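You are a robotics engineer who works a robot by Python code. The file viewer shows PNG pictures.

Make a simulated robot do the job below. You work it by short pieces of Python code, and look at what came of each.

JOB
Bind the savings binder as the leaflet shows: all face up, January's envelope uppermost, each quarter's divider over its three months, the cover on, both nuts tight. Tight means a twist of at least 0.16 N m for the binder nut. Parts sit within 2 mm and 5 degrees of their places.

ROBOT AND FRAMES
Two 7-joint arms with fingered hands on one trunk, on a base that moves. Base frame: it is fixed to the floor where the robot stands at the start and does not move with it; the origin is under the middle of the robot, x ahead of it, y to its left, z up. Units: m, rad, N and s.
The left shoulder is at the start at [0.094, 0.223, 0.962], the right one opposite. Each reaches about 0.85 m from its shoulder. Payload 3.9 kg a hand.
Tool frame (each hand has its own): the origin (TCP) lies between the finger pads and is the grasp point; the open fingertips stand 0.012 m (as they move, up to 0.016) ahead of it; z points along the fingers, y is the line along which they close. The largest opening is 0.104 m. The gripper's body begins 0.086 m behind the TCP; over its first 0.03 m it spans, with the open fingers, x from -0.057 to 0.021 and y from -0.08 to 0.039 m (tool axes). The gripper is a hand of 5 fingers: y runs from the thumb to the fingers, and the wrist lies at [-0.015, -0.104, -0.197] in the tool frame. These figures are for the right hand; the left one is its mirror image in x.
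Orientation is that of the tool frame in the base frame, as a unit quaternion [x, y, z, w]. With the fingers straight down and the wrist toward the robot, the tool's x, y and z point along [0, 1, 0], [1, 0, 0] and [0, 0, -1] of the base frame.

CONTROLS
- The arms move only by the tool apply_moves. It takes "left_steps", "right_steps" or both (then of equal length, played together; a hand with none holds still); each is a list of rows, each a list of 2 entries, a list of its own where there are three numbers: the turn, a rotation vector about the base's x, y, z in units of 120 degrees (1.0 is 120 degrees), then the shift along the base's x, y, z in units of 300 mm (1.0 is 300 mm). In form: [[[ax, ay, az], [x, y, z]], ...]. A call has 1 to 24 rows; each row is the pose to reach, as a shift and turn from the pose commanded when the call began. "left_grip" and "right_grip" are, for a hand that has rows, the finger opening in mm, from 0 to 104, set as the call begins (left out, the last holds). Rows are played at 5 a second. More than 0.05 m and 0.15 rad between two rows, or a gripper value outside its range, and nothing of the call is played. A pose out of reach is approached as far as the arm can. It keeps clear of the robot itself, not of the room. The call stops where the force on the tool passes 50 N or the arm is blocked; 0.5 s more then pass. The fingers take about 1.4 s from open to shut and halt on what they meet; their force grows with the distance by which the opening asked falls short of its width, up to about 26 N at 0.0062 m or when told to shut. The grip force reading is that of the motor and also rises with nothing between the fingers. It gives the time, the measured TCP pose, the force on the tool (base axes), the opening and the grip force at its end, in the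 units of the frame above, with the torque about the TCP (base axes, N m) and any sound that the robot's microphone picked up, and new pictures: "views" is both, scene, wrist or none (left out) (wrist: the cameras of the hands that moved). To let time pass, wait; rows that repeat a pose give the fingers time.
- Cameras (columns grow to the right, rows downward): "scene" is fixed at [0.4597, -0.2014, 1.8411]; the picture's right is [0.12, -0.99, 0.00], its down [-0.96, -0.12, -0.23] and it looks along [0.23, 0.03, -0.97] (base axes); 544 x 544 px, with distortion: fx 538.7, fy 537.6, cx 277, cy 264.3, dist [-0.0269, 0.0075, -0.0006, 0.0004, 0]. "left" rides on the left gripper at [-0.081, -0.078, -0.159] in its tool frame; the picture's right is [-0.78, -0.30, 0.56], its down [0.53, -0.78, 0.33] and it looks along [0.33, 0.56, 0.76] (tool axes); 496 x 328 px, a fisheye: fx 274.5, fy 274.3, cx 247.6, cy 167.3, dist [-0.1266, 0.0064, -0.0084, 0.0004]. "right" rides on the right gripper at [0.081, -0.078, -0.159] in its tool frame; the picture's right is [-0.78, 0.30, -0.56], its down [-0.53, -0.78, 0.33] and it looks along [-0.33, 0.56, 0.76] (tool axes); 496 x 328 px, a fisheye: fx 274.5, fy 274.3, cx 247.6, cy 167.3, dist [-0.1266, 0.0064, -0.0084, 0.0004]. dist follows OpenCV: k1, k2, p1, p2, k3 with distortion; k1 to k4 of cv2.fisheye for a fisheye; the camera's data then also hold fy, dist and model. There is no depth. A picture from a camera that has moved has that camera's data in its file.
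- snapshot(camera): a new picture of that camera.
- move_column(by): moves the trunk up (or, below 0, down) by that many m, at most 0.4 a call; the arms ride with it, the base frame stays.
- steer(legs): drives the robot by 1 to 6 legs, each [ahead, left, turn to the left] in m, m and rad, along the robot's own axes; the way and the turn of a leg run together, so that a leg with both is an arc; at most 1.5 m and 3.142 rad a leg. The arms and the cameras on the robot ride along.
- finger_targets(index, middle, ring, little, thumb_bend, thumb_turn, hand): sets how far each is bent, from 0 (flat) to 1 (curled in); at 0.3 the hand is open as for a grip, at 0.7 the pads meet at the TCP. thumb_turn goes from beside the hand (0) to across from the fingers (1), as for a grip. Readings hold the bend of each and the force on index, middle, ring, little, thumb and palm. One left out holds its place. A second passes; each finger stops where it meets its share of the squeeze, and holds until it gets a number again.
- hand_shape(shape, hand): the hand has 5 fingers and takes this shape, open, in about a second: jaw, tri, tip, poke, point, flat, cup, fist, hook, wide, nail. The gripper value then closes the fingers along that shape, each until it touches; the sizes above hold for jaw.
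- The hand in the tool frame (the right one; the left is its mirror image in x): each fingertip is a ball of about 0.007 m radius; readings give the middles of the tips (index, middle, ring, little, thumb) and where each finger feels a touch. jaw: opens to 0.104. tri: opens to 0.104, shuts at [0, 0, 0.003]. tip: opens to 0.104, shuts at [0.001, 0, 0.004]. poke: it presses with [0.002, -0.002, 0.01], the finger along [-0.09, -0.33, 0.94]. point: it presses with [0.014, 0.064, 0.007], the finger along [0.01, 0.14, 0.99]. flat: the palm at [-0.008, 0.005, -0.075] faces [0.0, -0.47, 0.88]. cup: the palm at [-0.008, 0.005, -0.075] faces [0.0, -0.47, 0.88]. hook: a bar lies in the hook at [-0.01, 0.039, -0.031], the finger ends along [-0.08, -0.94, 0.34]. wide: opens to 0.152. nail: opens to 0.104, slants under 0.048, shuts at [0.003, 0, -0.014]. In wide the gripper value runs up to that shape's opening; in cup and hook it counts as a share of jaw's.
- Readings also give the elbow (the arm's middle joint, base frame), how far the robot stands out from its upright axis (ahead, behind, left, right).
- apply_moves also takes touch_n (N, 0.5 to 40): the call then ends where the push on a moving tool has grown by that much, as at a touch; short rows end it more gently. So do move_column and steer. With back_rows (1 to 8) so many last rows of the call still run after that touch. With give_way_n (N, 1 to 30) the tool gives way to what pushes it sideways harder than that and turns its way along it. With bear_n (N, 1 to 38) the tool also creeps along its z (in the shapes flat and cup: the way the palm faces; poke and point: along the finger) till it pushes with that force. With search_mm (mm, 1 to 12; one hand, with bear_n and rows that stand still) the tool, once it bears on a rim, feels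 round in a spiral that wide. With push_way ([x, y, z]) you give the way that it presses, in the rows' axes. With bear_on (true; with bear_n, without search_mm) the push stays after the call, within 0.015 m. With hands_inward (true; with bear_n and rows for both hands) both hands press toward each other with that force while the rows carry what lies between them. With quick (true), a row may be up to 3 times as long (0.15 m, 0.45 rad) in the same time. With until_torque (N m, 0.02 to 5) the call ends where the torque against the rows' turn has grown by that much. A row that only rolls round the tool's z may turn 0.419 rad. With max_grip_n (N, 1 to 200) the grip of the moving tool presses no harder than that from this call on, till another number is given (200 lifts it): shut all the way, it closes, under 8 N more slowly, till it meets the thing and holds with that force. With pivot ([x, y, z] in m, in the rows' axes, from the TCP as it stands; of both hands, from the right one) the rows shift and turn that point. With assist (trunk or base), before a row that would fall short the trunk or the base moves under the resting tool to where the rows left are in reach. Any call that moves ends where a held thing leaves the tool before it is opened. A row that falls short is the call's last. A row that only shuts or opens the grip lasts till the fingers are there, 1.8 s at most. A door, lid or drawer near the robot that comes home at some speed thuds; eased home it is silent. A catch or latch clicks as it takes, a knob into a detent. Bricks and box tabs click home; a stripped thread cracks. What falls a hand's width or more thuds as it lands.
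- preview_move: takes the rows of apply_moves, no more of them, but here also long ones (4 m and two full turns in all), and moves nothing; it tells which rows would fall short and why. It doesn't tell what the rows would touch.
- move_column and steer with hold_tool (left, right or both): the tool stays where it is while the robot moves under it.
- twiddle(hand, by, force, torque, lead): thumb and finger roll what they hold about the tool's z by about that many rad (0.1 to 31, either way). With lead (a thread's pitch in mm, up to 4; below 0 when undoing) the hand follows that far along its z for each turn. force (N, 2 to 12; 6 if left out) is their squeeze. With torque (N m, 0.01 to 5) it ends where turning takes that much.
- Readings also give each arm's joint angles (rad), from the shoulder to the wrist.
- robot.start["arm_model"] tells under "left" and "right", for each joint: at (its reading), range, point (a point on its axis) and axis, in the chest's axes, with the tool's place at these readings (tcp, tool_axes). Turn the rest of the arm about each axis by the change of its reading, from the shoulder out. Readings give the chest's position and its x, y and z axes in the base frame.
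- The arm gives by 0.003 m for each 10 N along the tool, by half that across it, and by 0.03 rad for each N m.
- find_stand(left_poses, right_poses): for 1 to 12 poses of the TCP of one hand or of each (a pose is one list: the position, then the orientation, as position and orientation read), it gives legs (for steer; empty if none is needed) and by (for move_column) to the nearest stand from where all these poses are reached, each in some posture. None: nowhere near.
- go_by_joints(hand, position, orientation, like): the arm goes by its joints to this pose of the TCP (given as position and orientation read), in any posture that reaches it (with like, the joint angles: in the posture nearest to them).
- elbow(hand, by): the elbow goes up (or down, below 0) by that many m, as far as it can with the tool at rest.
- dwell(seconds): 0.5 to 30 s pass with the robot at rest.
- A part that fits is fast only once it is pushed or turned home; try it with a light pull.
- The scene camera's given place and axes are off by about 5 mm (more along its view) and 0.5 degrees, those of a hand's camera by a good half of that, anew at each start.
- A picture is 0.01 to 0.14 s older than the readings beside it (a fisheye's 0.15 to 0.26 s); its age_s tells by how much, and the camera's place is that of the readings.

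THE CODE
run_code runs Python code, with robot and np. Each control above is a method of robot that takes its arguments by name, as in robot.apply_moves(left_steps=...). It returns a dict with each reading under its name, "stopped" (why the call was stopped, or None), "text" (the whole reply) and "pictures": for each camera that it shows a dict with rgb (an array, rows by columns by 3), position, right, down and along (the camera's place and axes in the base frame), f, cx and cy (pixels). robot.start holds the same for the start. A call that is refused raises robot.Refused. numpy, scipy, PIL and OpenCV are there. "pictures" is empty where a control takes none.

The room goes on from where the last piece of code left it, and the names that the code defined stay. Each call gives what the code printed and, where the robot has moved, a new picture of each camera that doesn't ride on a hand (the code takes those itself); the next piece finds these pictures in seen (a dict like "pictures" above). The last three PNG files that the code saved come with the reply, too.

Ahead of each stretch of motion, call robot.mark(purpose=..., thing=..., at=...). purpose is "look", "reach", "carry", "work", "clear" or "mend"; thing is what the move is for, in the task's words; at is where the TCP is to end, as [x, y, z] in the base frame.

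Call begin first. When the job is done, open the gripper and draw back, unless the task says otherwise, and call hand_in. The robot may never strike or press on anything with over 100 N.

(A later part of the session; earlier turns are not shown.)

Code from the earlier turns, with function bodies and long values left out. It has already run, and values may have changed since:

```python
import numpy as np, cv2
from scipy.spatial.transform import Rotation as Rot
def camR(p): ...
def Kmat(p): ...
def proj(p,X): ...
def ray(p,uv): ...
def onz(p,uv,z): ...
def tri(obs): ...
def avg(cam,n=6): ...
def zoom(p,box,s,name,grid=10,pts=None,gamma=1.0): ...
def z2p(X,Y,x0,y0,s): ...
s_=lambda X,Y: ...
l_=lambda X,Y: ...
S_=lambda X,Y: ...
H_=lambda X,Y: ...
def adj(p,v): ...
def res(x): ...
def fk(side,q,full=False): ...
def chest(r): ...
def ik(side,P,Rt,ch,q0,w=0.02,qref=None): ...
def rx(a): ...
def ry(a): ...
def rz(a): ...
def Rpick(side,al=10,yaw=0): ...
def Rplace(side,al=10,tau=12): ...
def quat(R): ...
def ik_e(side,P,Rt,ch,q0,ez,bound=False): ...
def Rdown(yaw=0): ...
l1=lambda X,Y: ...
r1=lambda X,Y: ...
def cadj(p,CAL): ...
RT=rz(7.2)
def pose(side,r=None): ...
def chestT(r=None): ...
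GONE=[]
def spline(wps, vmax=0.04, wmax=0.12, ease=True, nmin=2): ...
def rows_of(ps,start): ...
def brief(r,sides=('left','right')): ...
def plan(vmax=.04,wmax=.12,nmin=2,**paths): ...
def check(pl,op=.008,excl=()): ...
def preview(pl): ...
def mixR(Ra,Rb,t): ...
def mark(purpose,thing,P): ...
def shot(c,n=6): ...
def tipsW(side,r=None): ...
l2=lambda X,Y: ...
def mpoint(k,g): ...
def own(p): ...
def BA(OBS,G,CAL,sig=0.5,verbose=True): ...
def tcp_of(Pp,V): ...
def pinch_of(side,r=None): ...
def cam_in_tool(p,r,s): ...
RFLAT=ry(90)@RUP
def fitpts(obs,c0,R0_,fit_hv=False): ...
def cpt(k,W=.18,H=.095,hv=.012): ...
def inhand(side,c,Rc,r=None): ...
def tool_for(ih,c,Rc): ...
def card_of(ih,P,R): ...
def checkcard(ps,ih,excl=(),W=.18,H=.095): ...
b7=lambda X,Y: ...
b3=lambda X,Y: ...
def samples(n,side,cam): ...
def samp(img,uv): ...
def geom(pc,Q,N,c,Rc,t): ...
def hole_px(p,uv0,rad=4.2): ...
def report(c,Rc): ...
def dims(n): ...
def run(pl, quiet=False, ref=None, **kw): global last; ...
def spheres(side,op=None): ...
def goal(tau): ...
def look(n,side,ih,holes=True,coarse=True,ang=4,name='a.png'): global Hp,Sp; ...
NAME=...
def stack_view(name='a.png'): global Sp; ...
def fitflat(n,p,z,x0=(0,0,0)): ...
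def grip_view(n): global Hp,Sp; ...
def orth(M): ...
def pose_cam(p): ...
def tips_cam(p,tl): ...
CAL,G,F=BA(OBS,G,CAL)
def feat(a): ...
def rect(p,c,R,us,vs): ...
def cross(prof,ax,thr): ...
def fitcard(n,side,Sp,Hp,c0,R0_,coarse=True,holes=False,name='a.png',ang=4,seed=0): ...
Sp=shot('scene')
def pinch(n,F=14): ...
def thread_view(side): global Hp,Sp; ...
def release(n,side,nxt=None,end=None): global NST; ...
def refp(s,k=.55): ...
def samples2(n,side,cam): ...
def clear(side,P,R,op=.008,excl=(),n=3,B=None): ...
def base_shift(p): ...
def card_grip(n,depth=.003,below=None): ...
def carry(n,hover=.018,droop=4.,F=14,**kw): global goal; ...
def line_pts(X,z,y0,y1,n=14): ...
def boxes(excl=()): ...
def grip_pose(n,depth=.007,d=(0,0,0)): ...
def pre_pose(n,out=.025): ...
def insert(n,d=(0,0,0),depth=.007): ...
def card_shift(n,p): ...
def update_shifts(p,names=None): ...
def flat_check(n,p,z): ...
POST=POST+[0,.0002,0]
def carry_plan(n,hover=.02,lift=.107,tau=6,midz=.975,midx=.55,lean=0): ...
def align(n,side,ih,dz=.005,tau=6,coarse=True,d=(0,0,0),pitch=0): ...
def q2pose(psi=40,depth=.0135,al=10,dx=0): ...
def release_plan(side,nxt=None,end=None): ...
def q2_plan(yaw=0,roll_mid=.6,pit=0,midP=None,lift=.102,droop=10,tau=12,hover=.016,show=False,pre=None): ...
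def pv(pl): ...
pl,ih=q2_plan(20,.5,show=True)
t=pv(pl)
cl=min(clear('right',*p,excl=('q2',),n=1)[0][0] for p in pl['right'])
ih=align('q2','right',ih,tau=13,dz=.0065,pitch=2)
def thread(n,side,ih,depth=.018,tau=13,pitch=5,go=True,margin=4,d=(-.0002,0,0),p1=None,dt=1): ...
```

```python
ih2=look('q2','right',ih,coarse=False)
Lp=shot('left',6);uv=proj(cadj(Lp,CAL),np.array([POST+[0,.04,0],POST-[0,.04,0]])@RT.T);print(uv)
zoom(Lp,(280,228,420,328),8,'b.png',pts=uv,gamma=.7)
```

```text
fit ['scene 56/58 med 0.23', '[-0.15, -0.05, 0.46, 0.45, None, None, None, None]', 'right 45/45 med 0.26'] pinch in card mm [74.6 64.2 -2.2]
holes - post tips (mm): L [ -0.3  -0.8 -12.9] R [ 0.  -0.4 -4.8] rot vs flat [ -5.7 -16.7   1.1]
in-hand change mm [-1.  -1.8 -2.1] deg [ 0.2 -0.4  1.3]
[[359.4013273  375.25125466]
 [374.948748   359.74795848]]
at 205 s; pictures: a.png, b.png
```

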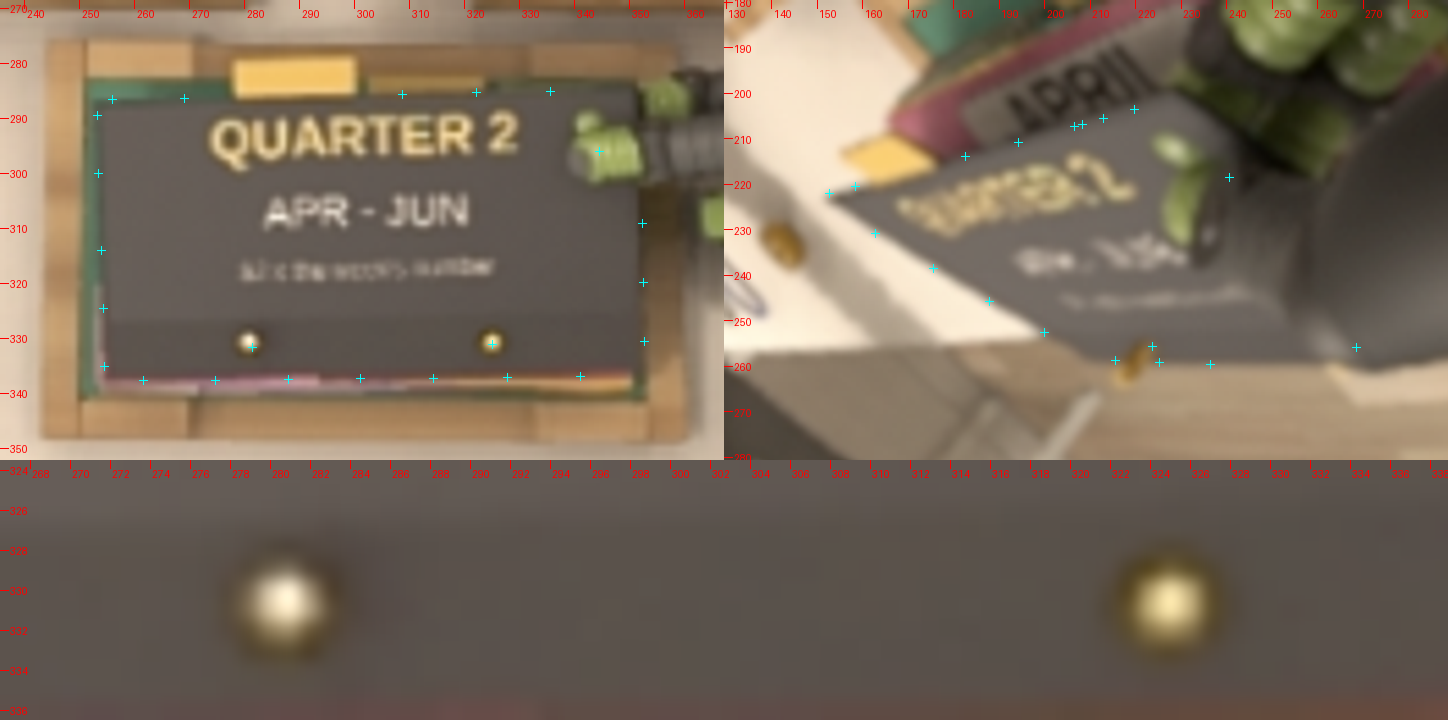

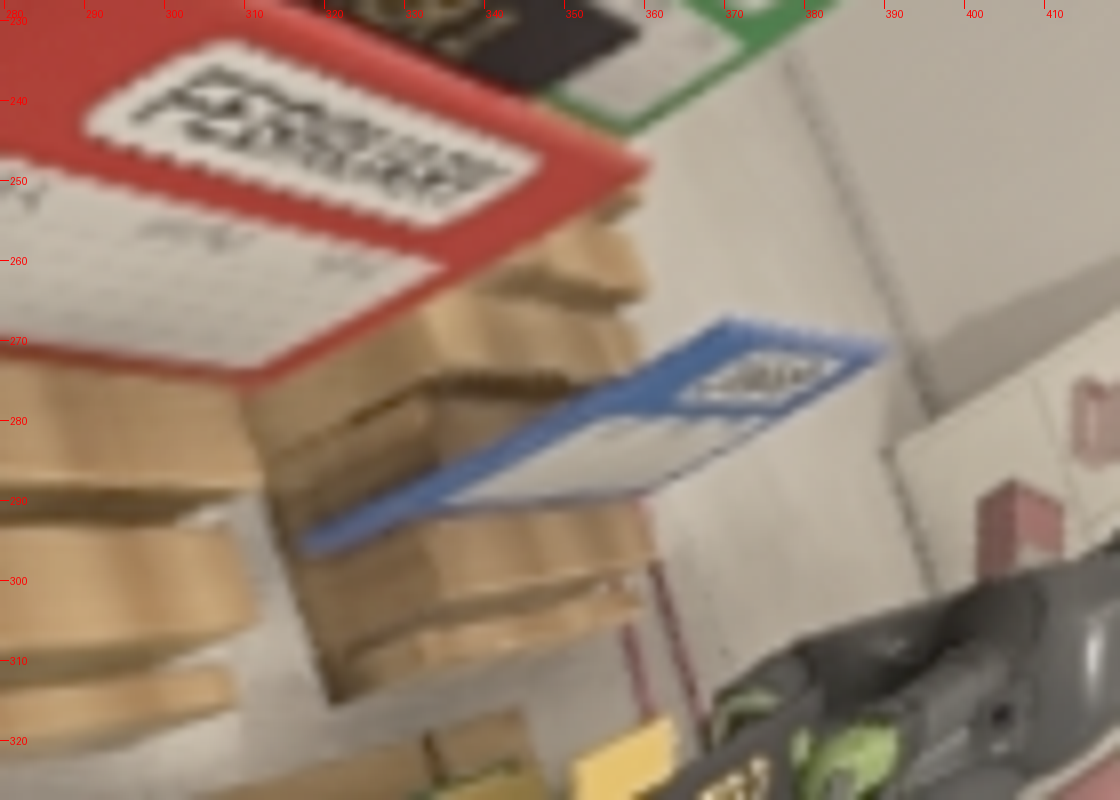

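```python
update_shifts(Sp,['mar','jan','feb','q1'])
def release_plan(side,nxt=None,end=None,st=.02):
    sg=1 if side=='left' else -1; P,R=pose(side); Pt,Rt=end or pre_pose(nxt)
    up=np.array([0,0,np.clip(4-clear(side,P,R,n=1)[0][0],0,3)*.001])
    mid=np.array([.5*(P[0]+Pt[0])-.015,-.307+sg*.25,max(.925,Pt[2]+.01)])
    pl=plan(vmax=.032,wmax=.125,**{side:[(P+up+[0,sg*ST,0],R),(P+[0,sg*.06,.016],mixR(R,Rt,.08)),(mid,mixR(R,Rt,.6)),(Pt,Rt)]})
    pl[side]=[(P+up*.5,R),(P+up,R)]+[(P+up+[0,sg*.006,0],R)]+pl[side]
    return pl
ST=.028
release('q2','right','mar')
ST=.02
flat_check('q2',Sp,.8115+12*.0026)
grip_view('mar')
```

```text
mar q 0.93 lean -0.0 slide 8.0; jan q 0.82 lean -0.0 slide 4.0; feb q 0.67 lean 0.5 slide -1.0; q1 q 0.55 lean -2.5 slide -0.5; 
right 16 rows; min clearance (np.float64(3.8), 'stack', 6, 0) end [(np.float64(5.8), 'mar', 20), (np.float64(40.1), 'cov', 6), (np.float64(52.1), 'shelf', 7)]
every row is in reach
t 209.9 stopped: None []
  right P [ 0.792  -0.5263  0.9202] F [ 0.3 -0.1 -0.5] M [0.01 0.02 0.01] open 0.0057 grip 0.1 ff [0.1, 0.0, 0.0, 0.0, 0.0, 0.0] q [ 0.47  0.7  -0.51  1.22  2.45 -0.66 -0.21] elb [ 0.368 -0.733  0.979]
   vs target mm [-1.2  0.6 -2.2] vs tracked [-0.   0.6 -2. ] [-0.08 -0.08 -0.03]
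[[0.0078, 0.0104, 0.005], [-0.009, 0.0112, 0.0033], [-0.0251, -0.0074, -0.0552], [-0.0352, -0.0093, -0.0622], [0.0004, -0.0111, 0.0024]]
q2 centre off mm [ 1.4 -4.7] yaw -0.38 bloom 0.31
cam in tool [ 0.0832 -0.0786 -0.1601]
box 390 150
at 210 s; pictures: scene, a.png, b.png
```

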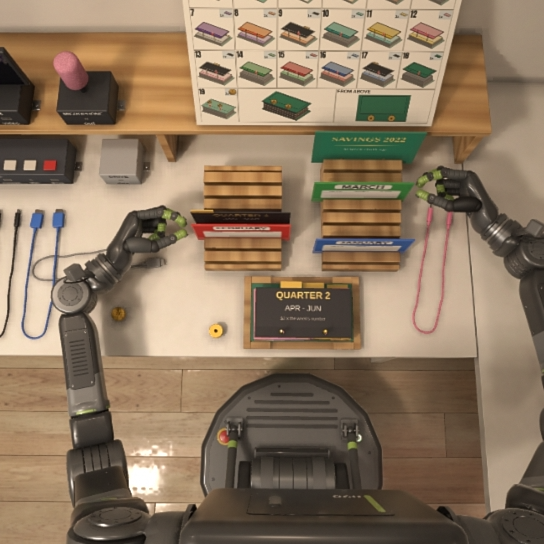

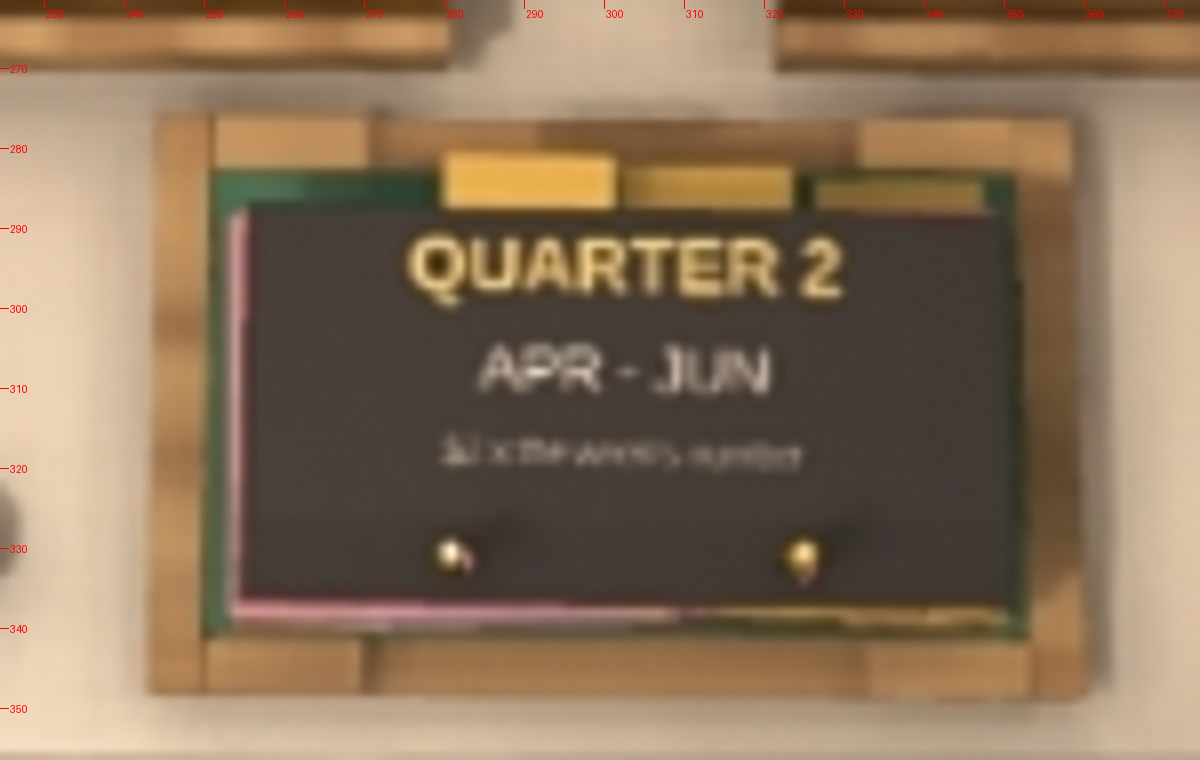

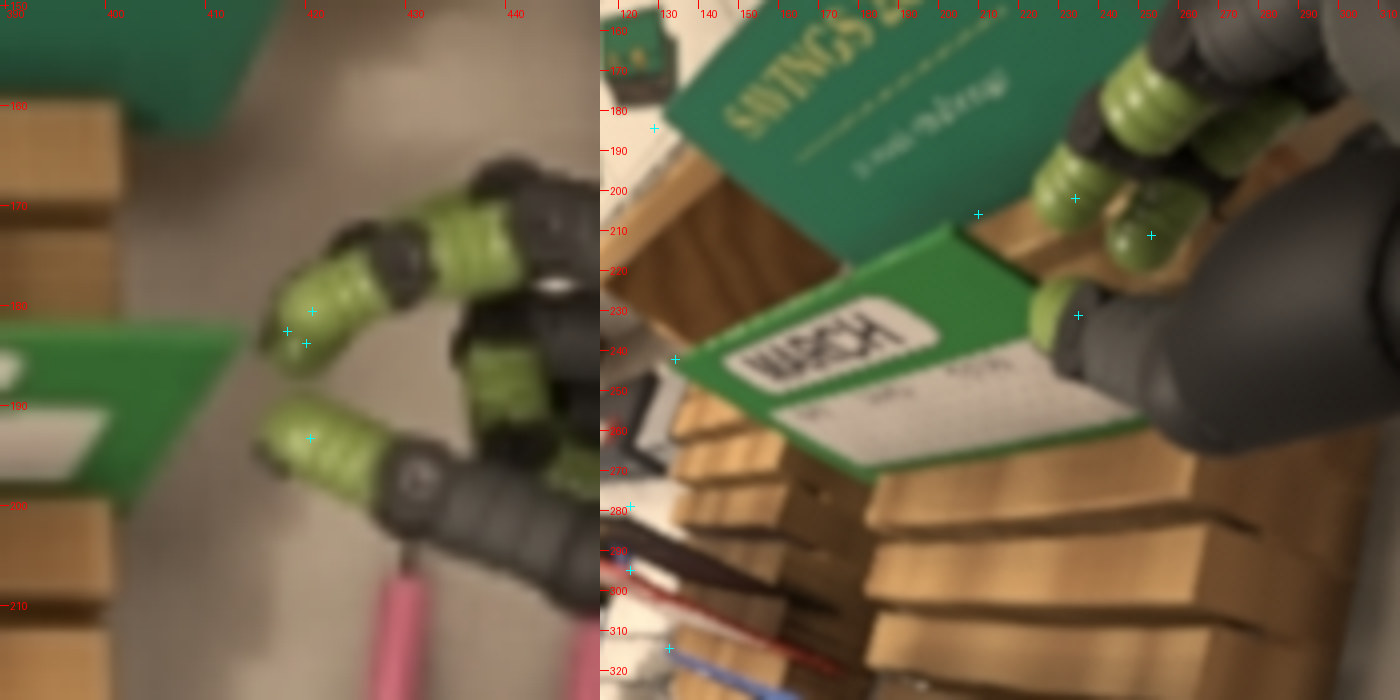

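```python
insert('mar',depth=.008,d=(-.0004,0,0));r=pinch('mar',14);grip_view('mar')
pl,_=carry_plan('mar',lift=.08,tau=12);GONE.remove('mar');print(pv(pl))
```

```text
t 210.9 stopped: None []
  right P [ 0.7944 -0.4995  0.9204] F [-0.6  0.3 -0.1] M [-0.   -0.01  0.03] open 0.0057 grip 0.0 ff [0.0, 0.0, 0.1, 0.1, 0.1, 0.0] q [ 0.47  0.66 -0.53  1.26  2.42 -0.6  -0.18] elb [ 0.37  -0.726  0.973]
   vs target mm [ 1.2  1.1 -0.8] vs tracked [ 0.9  1.1 -1.2] [0.17 0.25 0.09]
[[0.0078, 0.0104, 0.005], [-0.009, 0.0112, 0.0033]]
t 212.3 stopped: None []
  right P [ 0.7942 -0.4996  0.9204] F [-0.3  0.4  0.7] M [-0.05 -0.   -0.01] open 0.0 grip 14.5 ff [7.3, 6.4, 0.1, 0.1, 14.5, 0.0] q [ 0.47  0.66 -0.53  1.26  2.42 -0.6  -0.18] elb [ 0.37  -0.723  0.978]
   vs target mm [-0.1 -0.1  0. ] vs tracked [ 0.8  1.  -1.2] [0.13 0.42 0.02]
[[0.0083, 0.0063, 0.0049], [-0.0077, 0.0053, 0.0034], [-0.0247, -0.0077, -0.0627], [-0.0372, -0.0079, -0.0674], [0.0002, -0.0068, 0.0033]] [[0.0085, 0.0005, 0.0032], [-0.0078, 0.0027, 0.002], None, None, [-0.0007, -0.0016, 0.004]] [0.69, 0.7, 0.99, 1.0, 0.7, 1.0]
cam in tool [ 0.0829 -0.0795 -0.1586]
box 375 150
right 17 rows; min clearance (np.float64(20.2), 'jan', 7, 10) end [(np.float64(20.7), 'stack', 6), (np.float64(37.0), 'tray', 7), (np.float64(46.5), 'table', 7)]
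card clearance [(63, 'q1'), (63, 'q1'), (63, 'q1'), (52, 'q1'), (39, 'q1'), (31, 'q1'), (26, 'feb'), (19, 'jan'), (34, 'jan'), (50, 'jan'), (61, 'jan'), (68, 'jan'), (63, 'posts'), (54, 'posts'), (47, 'posts'), (36, 'posts'), (20, 'posts')]
17 rows: every row is in reach
at 212 s; pictures: scene, b.png
```

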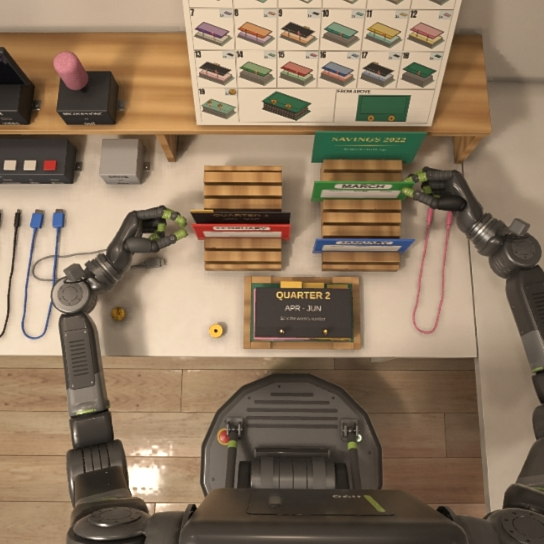

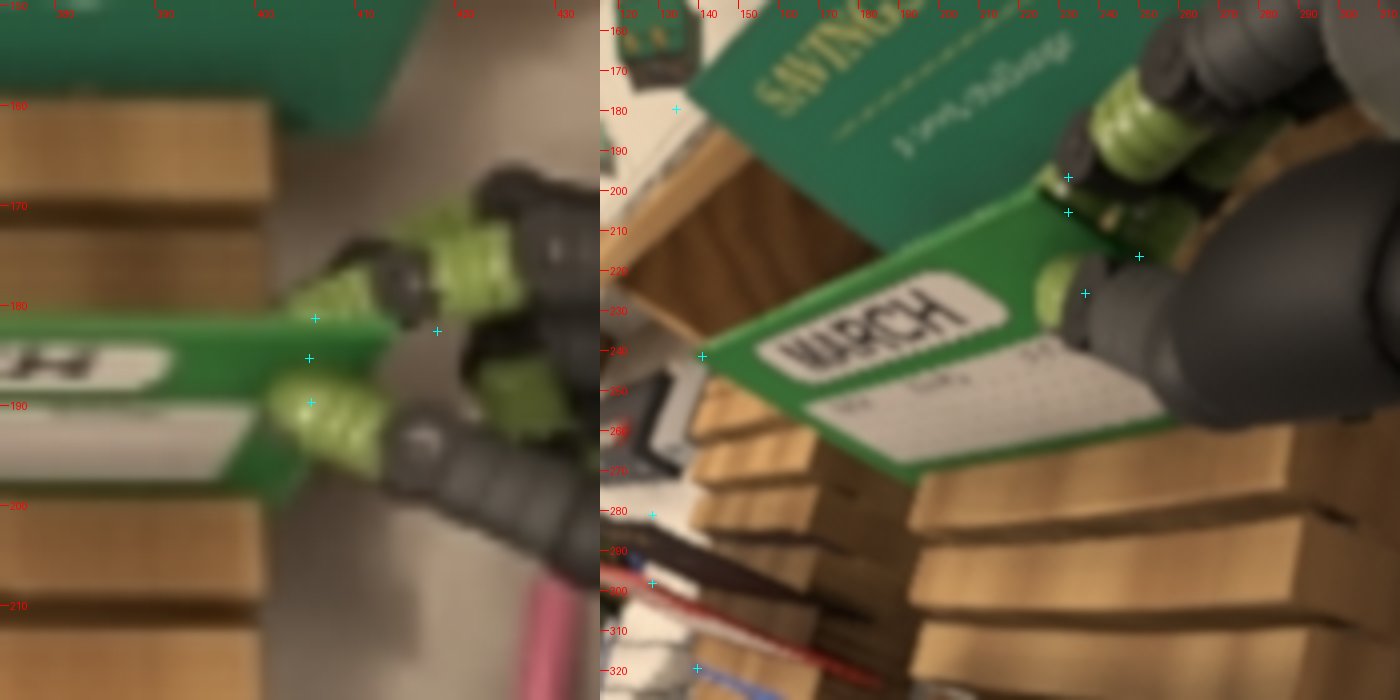

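```python
ih=carry('mar',lift=.088,midz=.985,tau=12,droop=7,hover=.017)
```

```text
right 17 rows; min clearance (np.float64(16.6), 'stack', 6, 16) end [(np.float64(16.6), 'stack', 6), (np.float64(30.1), 'tray', 7), (np.float64(40.0), 'table', 7)]
card clearance [(63, 'q1'), (63, 'q1'), (63, 'q1'), (54, 'q1'), (39, 'q1'), (31, 'q1'), (35, 'feb'), (28, 'jan'), (38, 'jan'), (55, 'jan'), (67, 'jan'), (75, 'jan'), (73, 'jan'), (62, 'posts'), (52, 'posts'), (39, 'posts'), (22, 'posts')]
t 216.1 stopped: None []
  right P [ 0.5998 -0.3953  0.8985] F [-0.1  0.3 -0.8] M [-0.03 -0.01  0.  ] open 0.0 grip 13.8 ff [7.5, 7.0, 0.0, 0.0, 14.5, 0.1] q [ 1.1   1.06 -1.63  1.92  2.06 -0.54  1.7 ] elb [ 0.393 -0.804  1.116]
   vs target mm [ 2.6 -1.5  2.7] vs tracked [ 3.4 -0.5  1.5] [0.18 0.13 0.2 ]
[[0.0093, 0.0057, 0.0032], [-0.009, 0.0066, 0.0027]]
fit ['scene 106/106 med 0.30', '[0.29, 0.15, 0.56, 0.35, 0.42, 0.35, 0.26, 0.33]', 'right 62/62 med 0.78'] pinch in card mm [80.1 64.8 -2.4]
holes - post tips (mm): L [ 4.5 -0.5 20. ] R [ 2.2 -0.5 20. ] rot vs flat [ -0.2 -15.2  -1.6]
in-hand change mm [1.2 0.7 2.1] deg [-0.7  1.9 -2.9]
at 216 s; pictures: scene, a.png
```

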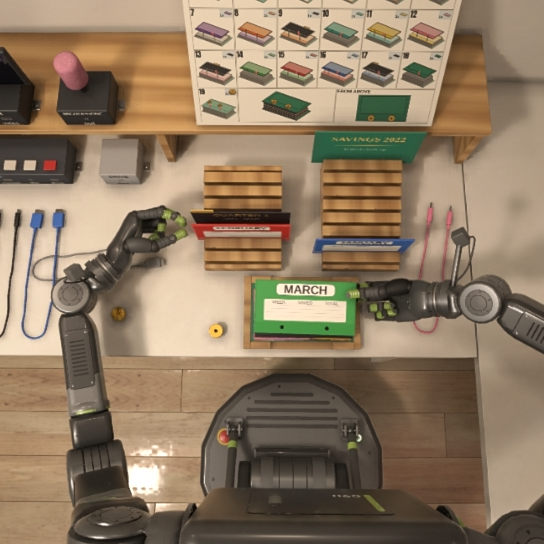

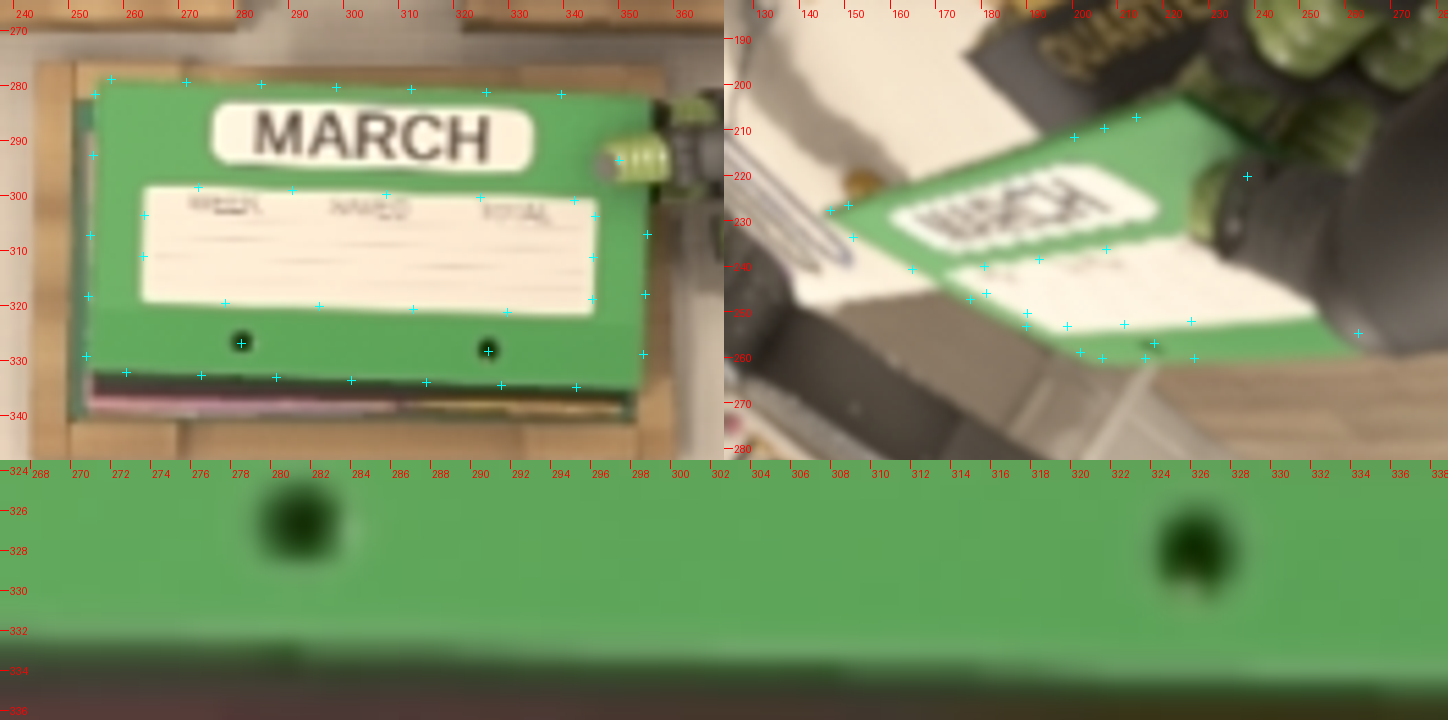

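```python
for tau,p_,dz in ((13,2,.006),(14,3,.007),(18,6,-.008),(19,7,-.010)):
    print(tau,p_,dz,clear('right',*tool_for(ih,POST+[0,0,dz],rx(-p_)@goal(tau)),n=2))
ih=align('mar','right',ih,tau=13.5,dz=.007,pitch=2.5,d=(-.0003,0,0))
```

```text
13 2 0.006 [(np.float64(6.3), 'stack', 6), (np.float64(20.3), 'tray', 7)]
14 3 0.007 [(np.float64(10.0), 'stack', 6), (np.float64(24.5), 'tray', 7)]
18 6 -0.008 [(np.float64(4.2), 'stack', 6), (np.float64(20.3), 'tray', 7)]
19 7 -0.01 [(np.float64(4.9), 'stack', 6), (np.float64(21.5), 'tray', 7)]
right 3 rows; min clearance (np.float64(8.6), 'stack', 6, 2) end [(np.float64(8.6), 'stack', 6), (np.float64(22.9), 'tray', 7), (np.float64(32.8), 'table', 7)]
t 217.0 stopped: None []
  right P [ 0.6003 -0.3926  0.8877] F [ 0.1  0.2 -0.9] M [-0.06 -0.01  0.  ] open 0.0 grip 14.2 ff [7.5, 7.0, 0.1, 0.1, 14.3, 0.0] q [ 1.13  1.03 -1.66  1.89  2.02 -0.58  1.76] elb [ 0.403 -0.799  1.116]
   vs target mm [ 1.4 -0.2  0.3] vs tracked [ 2.7 -0.6  1.3] [ 0.16 -0.04 -0.09]
[[0.0093, 0.0057, 0.0032], [-0.009, 0.0066, 0.0027]]
fit ['scene 106/106 med 0.26', '[0.36, 0.22, 0.06, 0.05, 0.16, 0.55, 0.38, 0.37]', 'right 62/62 med 0.71'] pinch in card mm [81.3 65.4 -1.9]
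holes - post tips (mm): L [1.5 0.1 3.6] R [1.4 0.2 7.6] rot vs flat [ -2.8 -13.8   0.3]
in-hand change mm [-0.4  1.5  0.2] deg [-0.3 -0.2 -0.2]
at 217 s; pictures: scene, a.png
```

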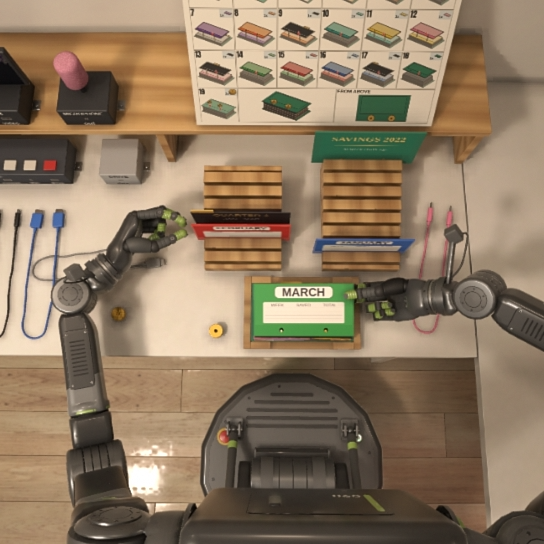

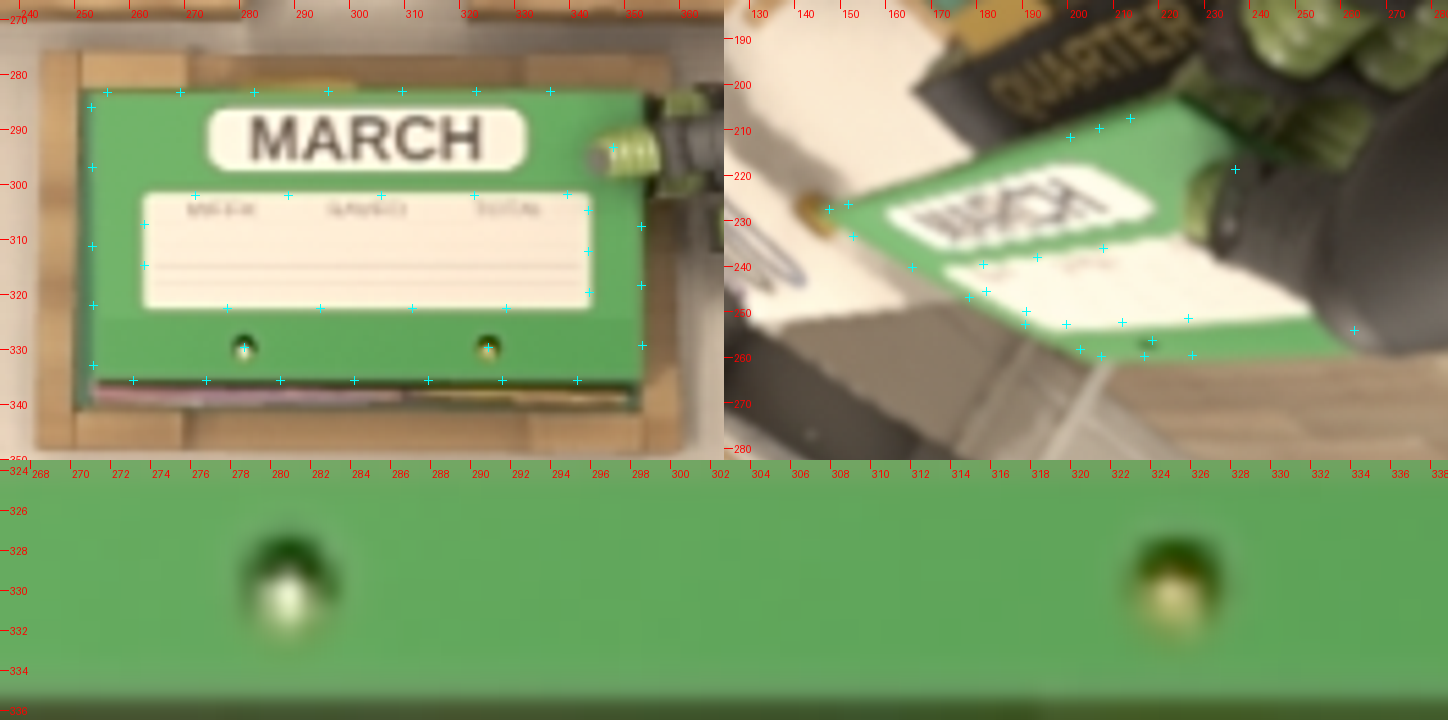

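```python
thread('mar','right',ih,depth=.011,tau=19,pitch=6.5,margin=3,p1=3.5,dt=2)
```

```text
right 5 rows; min clearance (np.float64(3.6), 'stack', 6, 2) end [(np.float64(3.9), 'stack', 6), (np.float64(20.1), 'tray', 7), (np.float64(29.9), 'table', 7)]
depth 0.011 [[-0.2, 0.0, 5.1], [-0.2, 0.0, 0.2], [-0.2, 0.0, -4.1], [-0.4, -0.0, -7.7], [-0.2, 0.0, -11.0]]
t 219.2 stopped: None []
  right P [ 0.5949 -0.3897  0.8817] F [ 0.3 -0.1 -0.1] M [-0.02 -0.02  0.01] open 0.0 grip 14.1 ff [7.7, 6.7, 0.1, 0.1, 14.3, 0.0] q [ 1.17  1.03 -1.72  1.95  1.82 -0.52  1.87] elb [ 0.405 -0.801  1.124]
   vs target mm [-2.5  1.1 -0.4] vs tracked [0.2 0.5 1. ] [0.16 0.09 0.09]
[[0.0093, 0.0057, 0.0032], [-0.0096, 0.0069, 0.0036]]
at 219 s; pictures: scene, a.png
```

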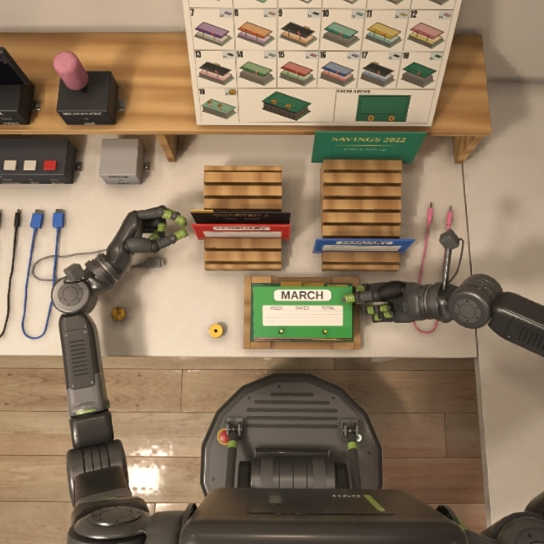

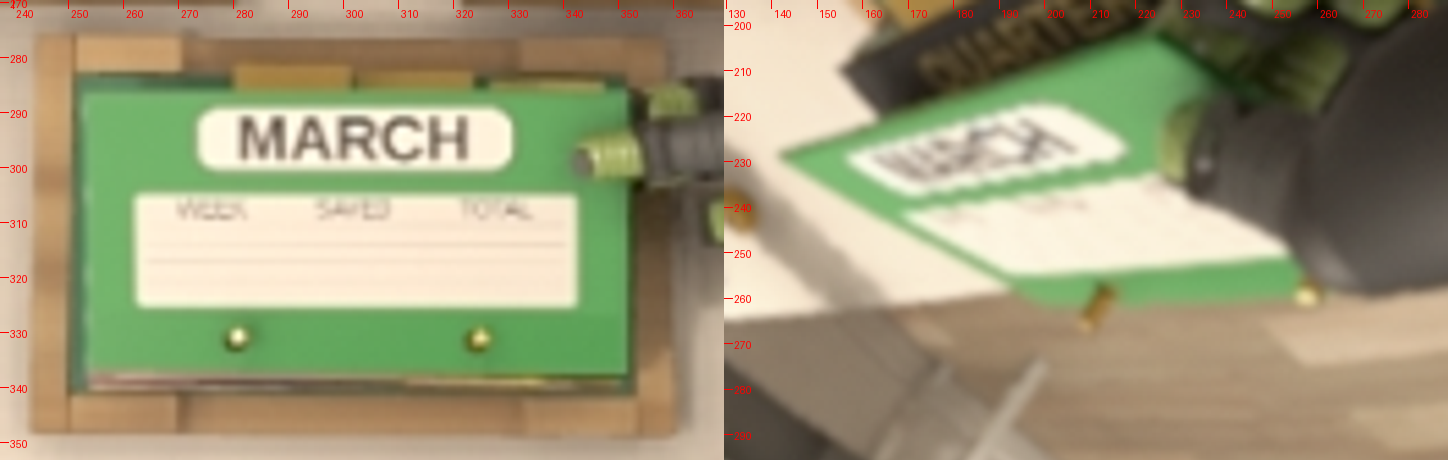

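```python
ST=.022
release('mar','right','jan')
flat_check('mar',Sp,.8115+13*.0026)
update_shifts(Sp)
Rp=shot('right',8);zoom(Rp,(20,228,200,328),7,'c.png',gamma=.7)
grip_view('feb')
```

```text
right 16 rows; min clearance (np.float64(3.7), 'stack', 6, 0) end [(np.float64(8.8), 'jan', 20), (np.float64(31.5), 'side', 28), (np.float64(35.9), 'table', 26)]
every row is in reach
t 224.4 stopped: None []
  right P [ 0.6968 -0.5302  0.8889] F [0.1 0.3 0.5] M [ 0.    0.   -0.03] open 0.0091 grip 0.1 ff [0.0, 0.0, 0.0, 0.0, 0.1, 0.0] q [ 0.12  0.78 -0.37  1.49  2.58 -0.61 -0.37] elb [ 0.279 -0.756  0.969]
   vs target mm [-0.2  0.8 -1.7] vs tracked [-0.   1.3 -0.7] [ 0.04 -0.03  0.19]
[[0.0087, 0.0099, 0.0043], [-0.0082, 0.0103, 0.0036], [-0.0258, -0.0071, -0.0547], [-0.0355, -0.0085, -0.0625], [0.0003, -0.0125, 0.0029]]
mar centre off mm [-0.  -1.2] yaw -1.01 bloom 0.28
feb q 0.67 lean 0.5 slide -1.0; q1 q 0.55 lean -2.5 slide -0.5; jan q 0.81 lean -0.0 slide 4.0; cov q 0.80 lean 5.0 slide 0.0; 
cam in tool [-0.0802 -0.0794 -0.1608]
box 152 190
at 224 s; pictures: scene, a.png, c.png, b.png
```

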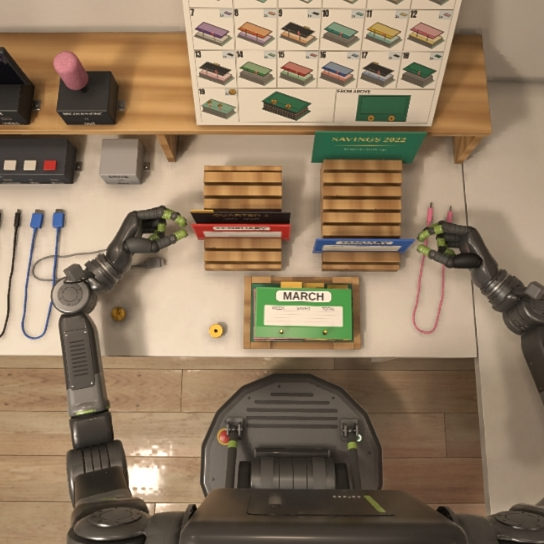

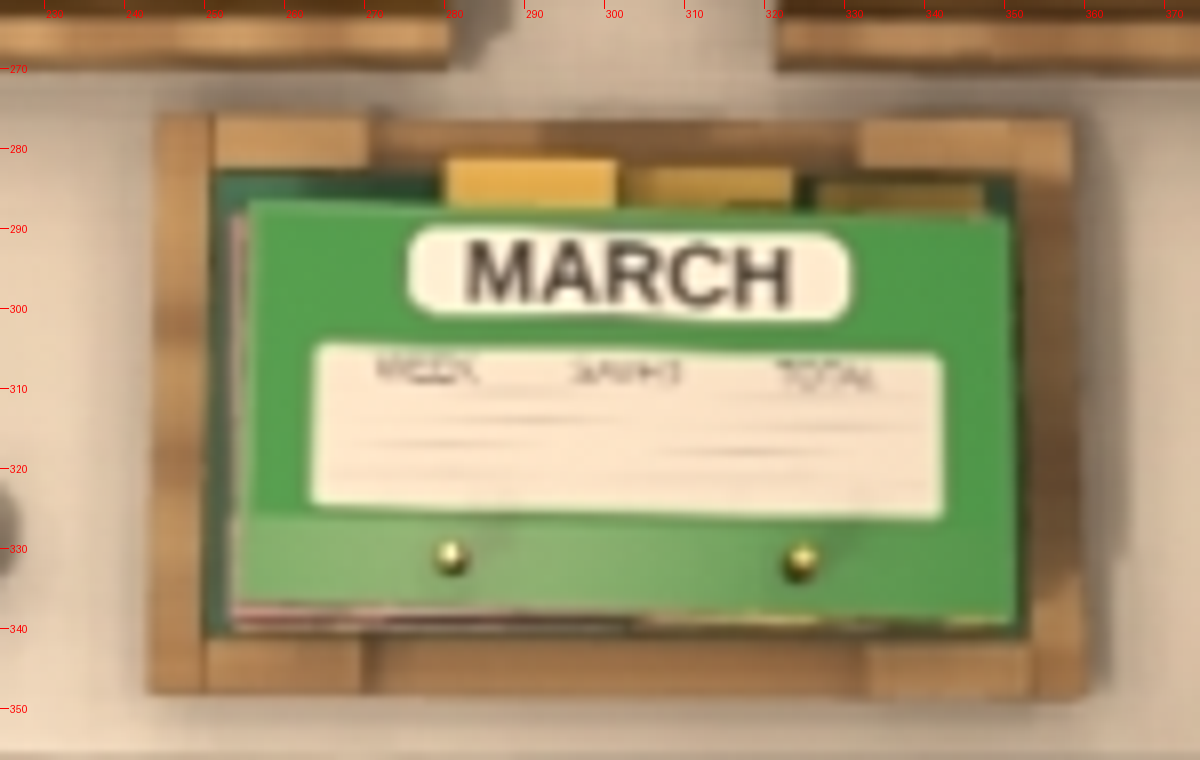

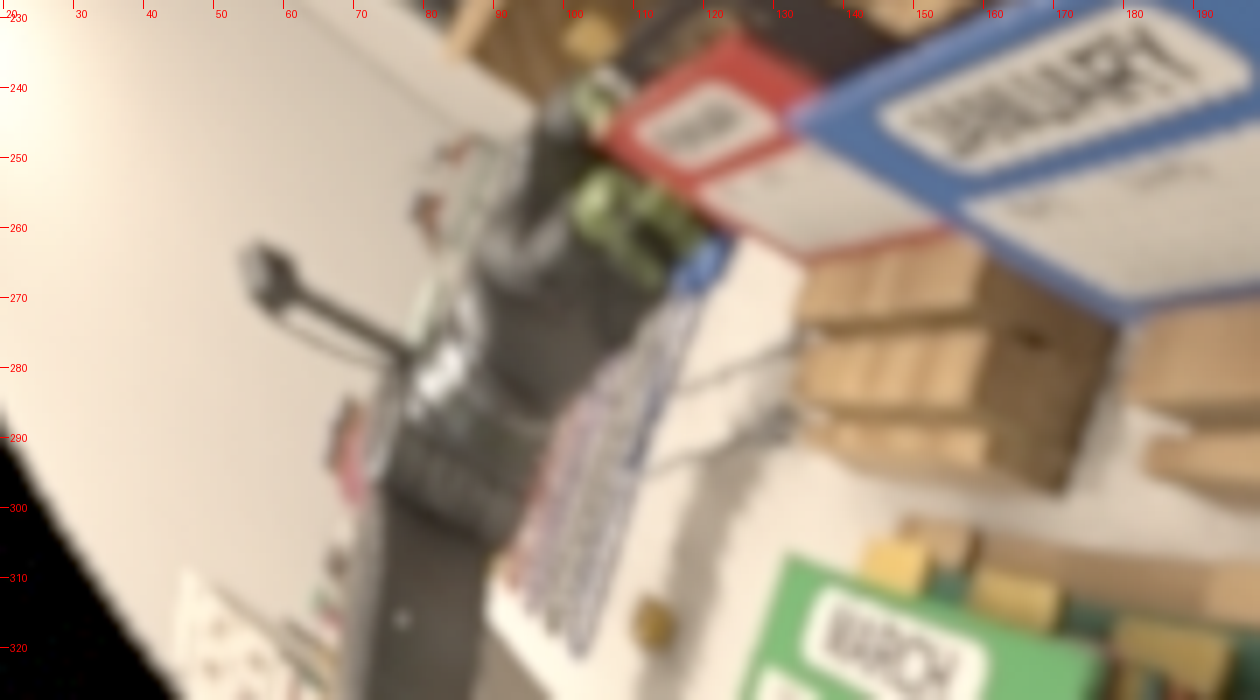

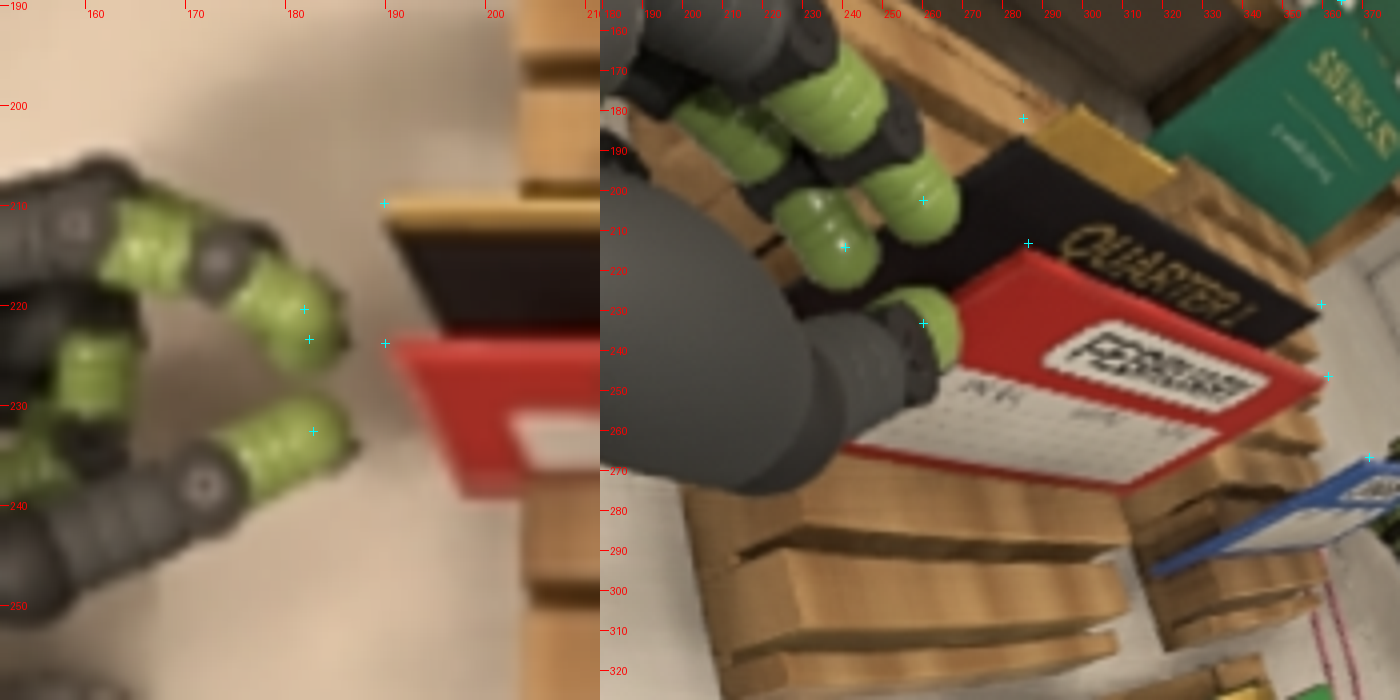

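```python
insert('feb',depth=.007,d=(-.0003,0,0));r=pinch('feb',14);grip_view('feb');update_shifts(Sp,['q1','feb'])
pl,_=carry_plan('feb',lift=.065,midz=.955,tau=13,lean=.002);GONE.remove('feb');print(pv(pl))
```

```text
t 225.5 stopped: None []
  left P [ 0.7222 -0.1077  0.9008] F [ 0.4  0.9 -0.6] M [0.01 0.03 0.02] open 0.0076 grip 0.0 ff [0.0, 0.4, 0.1, 0.0, 0.0, 0.0] q [ 0.12  0.32  0.14  1.49  1.75 -0.95  0.07] elb [0.294 0.022 0.898]
   vs target mm [0.9 1.5 1.8] vs tracked [-0.5  1.3 -0.1] [-0.13  0.15 -0.58]
[[-0.0084, 0.0101, 0.0033], [0.0092, 0.01, 0.003]]
t 226.9 stopped: None []
  left P [ 0.722  -0.1098  0.8998] F [-0.5  0.2  0.2] M [ 0.03  0.02 -0.01] open 0.0011 grip 14.5 ff [5.9, 5.2, 0.0, 0.1, 11.6, 0.0] q [ 0.12  0.32  0.14  1.49  1.75 -0.95  0.07] elb [0.294 0.022 0.897]
   vs target mm [-0.2 -2.1 -1. ] vs tracked [-0.7 -0.8 -1.1] [-0.13  0.15 -0.58]
[[-0.009, 0.007, 0.0041], [0.0088, 0.0061, 0.0023], [0.0247, -0.0075, -0.0613], [0.0354, -0.0083, -0.0673], [-0.0006, -0.0058, 0.0021]] [[-0.0096, 0.0024, 0.0027], [0.0092, 0.0012, 0.0032], None, None, [-0.0003, -0.0012, 0.0031]] [0.7, 0.7, 0.99, 1.0, 0.7, 1.0]
cam in tool [-0.0812 -0.0777 -0.1602]
box 166 189
q1 q 0.77 lean 2.0 slide -4.0; feb q 0.60 lean 1.5 slide -0.5; 
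left 16 rows; min clearance (np.float64(-3.5), 'q1', 6, 0) end [(np.float64(19.8), 'stack', 6), (np.float64(38.7), 'tray', 7), (np.float64(45.6), 'nutA', 19)]
card clearance [(25, 'q1'), (26, 'q1'), (31, 'q1'), (45, 'q1'), (44, 'jan'), (45, 'jan'), (48, 'jan'), (52, 'stack'), (54, 'stack'), (57, 'stack'), (53, 'posts'), (46, 'posts'), (45, 'posts'), (42, 'posts'), (36, 'posts'), (19, 'posts')]
16 rows: every row is in reach
at 227 s; pictures: scene, b.png
```

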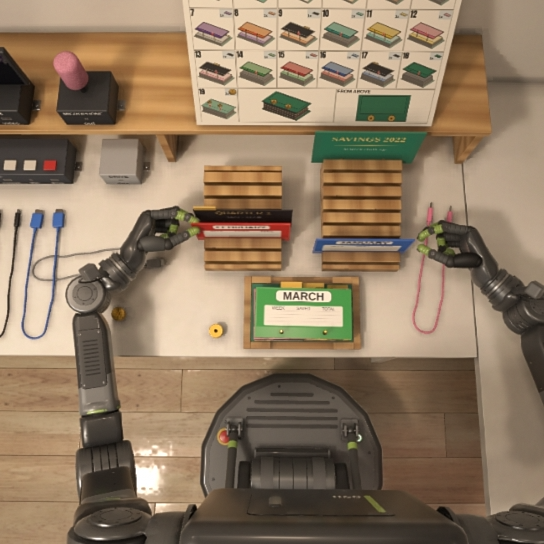

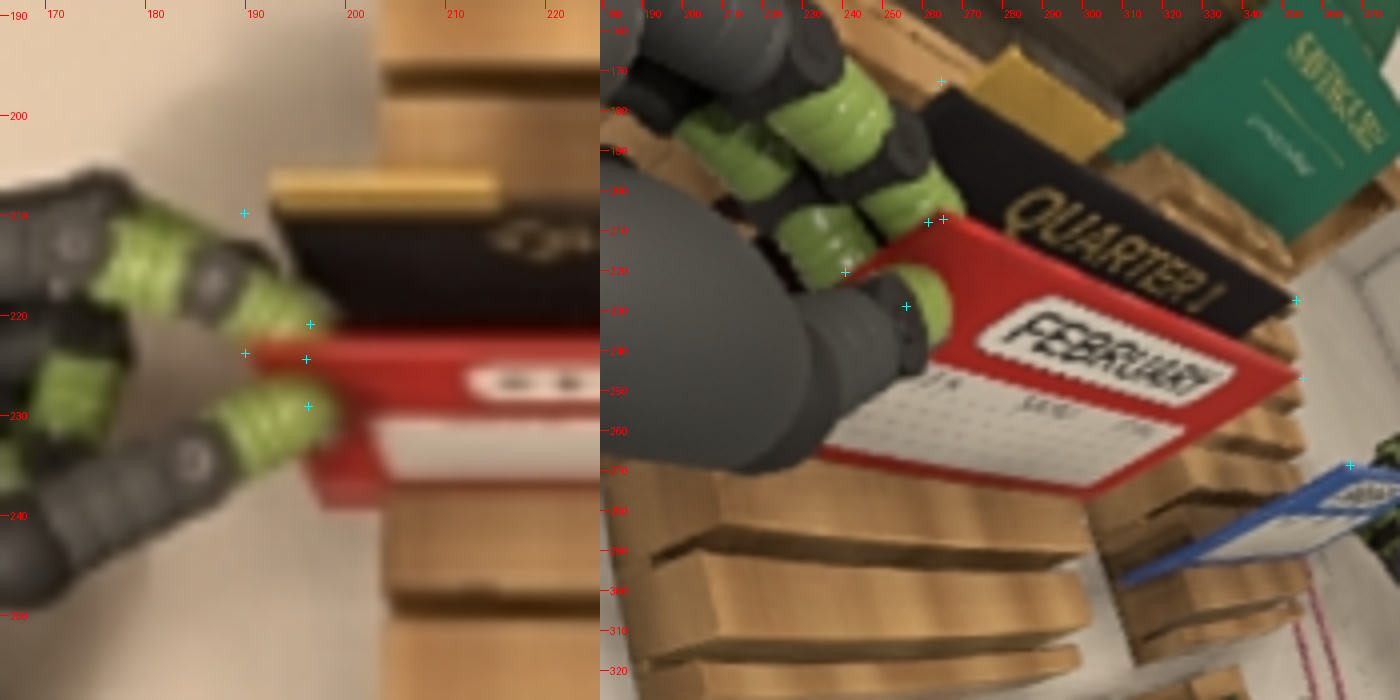

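```python
ih=carry('feb',lift=.065,midz=.955,tau=13,lean=.002,droop=6,hover=.017)
```

```text
left 16 rows; min clearance (np.float64(-3.5), 'q1', 6, 0) end [(np.float64(15.9), 'stack', 6), (np.float64(32.4), 'tray', 7), (np.float64(34.3), 'nutA', 19)]
card clearance [(25, 'q1'), (26, 'q1'), (31, 'q1'), (45, 'jan'), (44, 'jan'), (47, 'jan'), (53, 'jan'), (55, 'stack'), (57, 'stack'), (60, 'stack'), (57, 'posts'), (51, 'posts'), (49, 'posts'), (45, 'posts'), (37, 'posts'), (21, 'posts')]
t 230.6 stopped: None []
  left P [ 0.6009 -0.2229  0.8975] F [ 0.6 -0.1 -0.5] M [ 0.02 -0.04  0.01] open 0.0005 grip 13.7 ff [6.0, 6.3, 0.0, 0.0, 12.3, 0.0] q [ 0.16  0.56 -0.26  1.95  1.34 -1.36  1.87] elb [0.301 0.087 0.927]
   vs target mm [ 0.8  0.4 -0. ] vs tracked [ 0.2 -0.4 -1.1] [-0.19 -0.14 -0.14]
[[-0.0071, 0.0057, 0.0044], [0.0088, 0.0061, 0.0023]]
fit ['scene 105/106 med 0.29', '[0.34, 0.17, 0.51, 0.23, 0.66, 0.17, 0.68, -0.03]', 'left 62/62 med 0.40'] pinch in card mm [-83.8  66.9  -1.6]
holes - post tips (mm): L [-3.8  1.9 17.9] R [-6.1  2.  19.9] rot vs flat [ -1.7 -15.1  -1.4]
in-hand change mm [ 5.  -3.4 -0.1] deg [2.1 0.9 2. ]
at 231 s; pictures: scene, a.png
```

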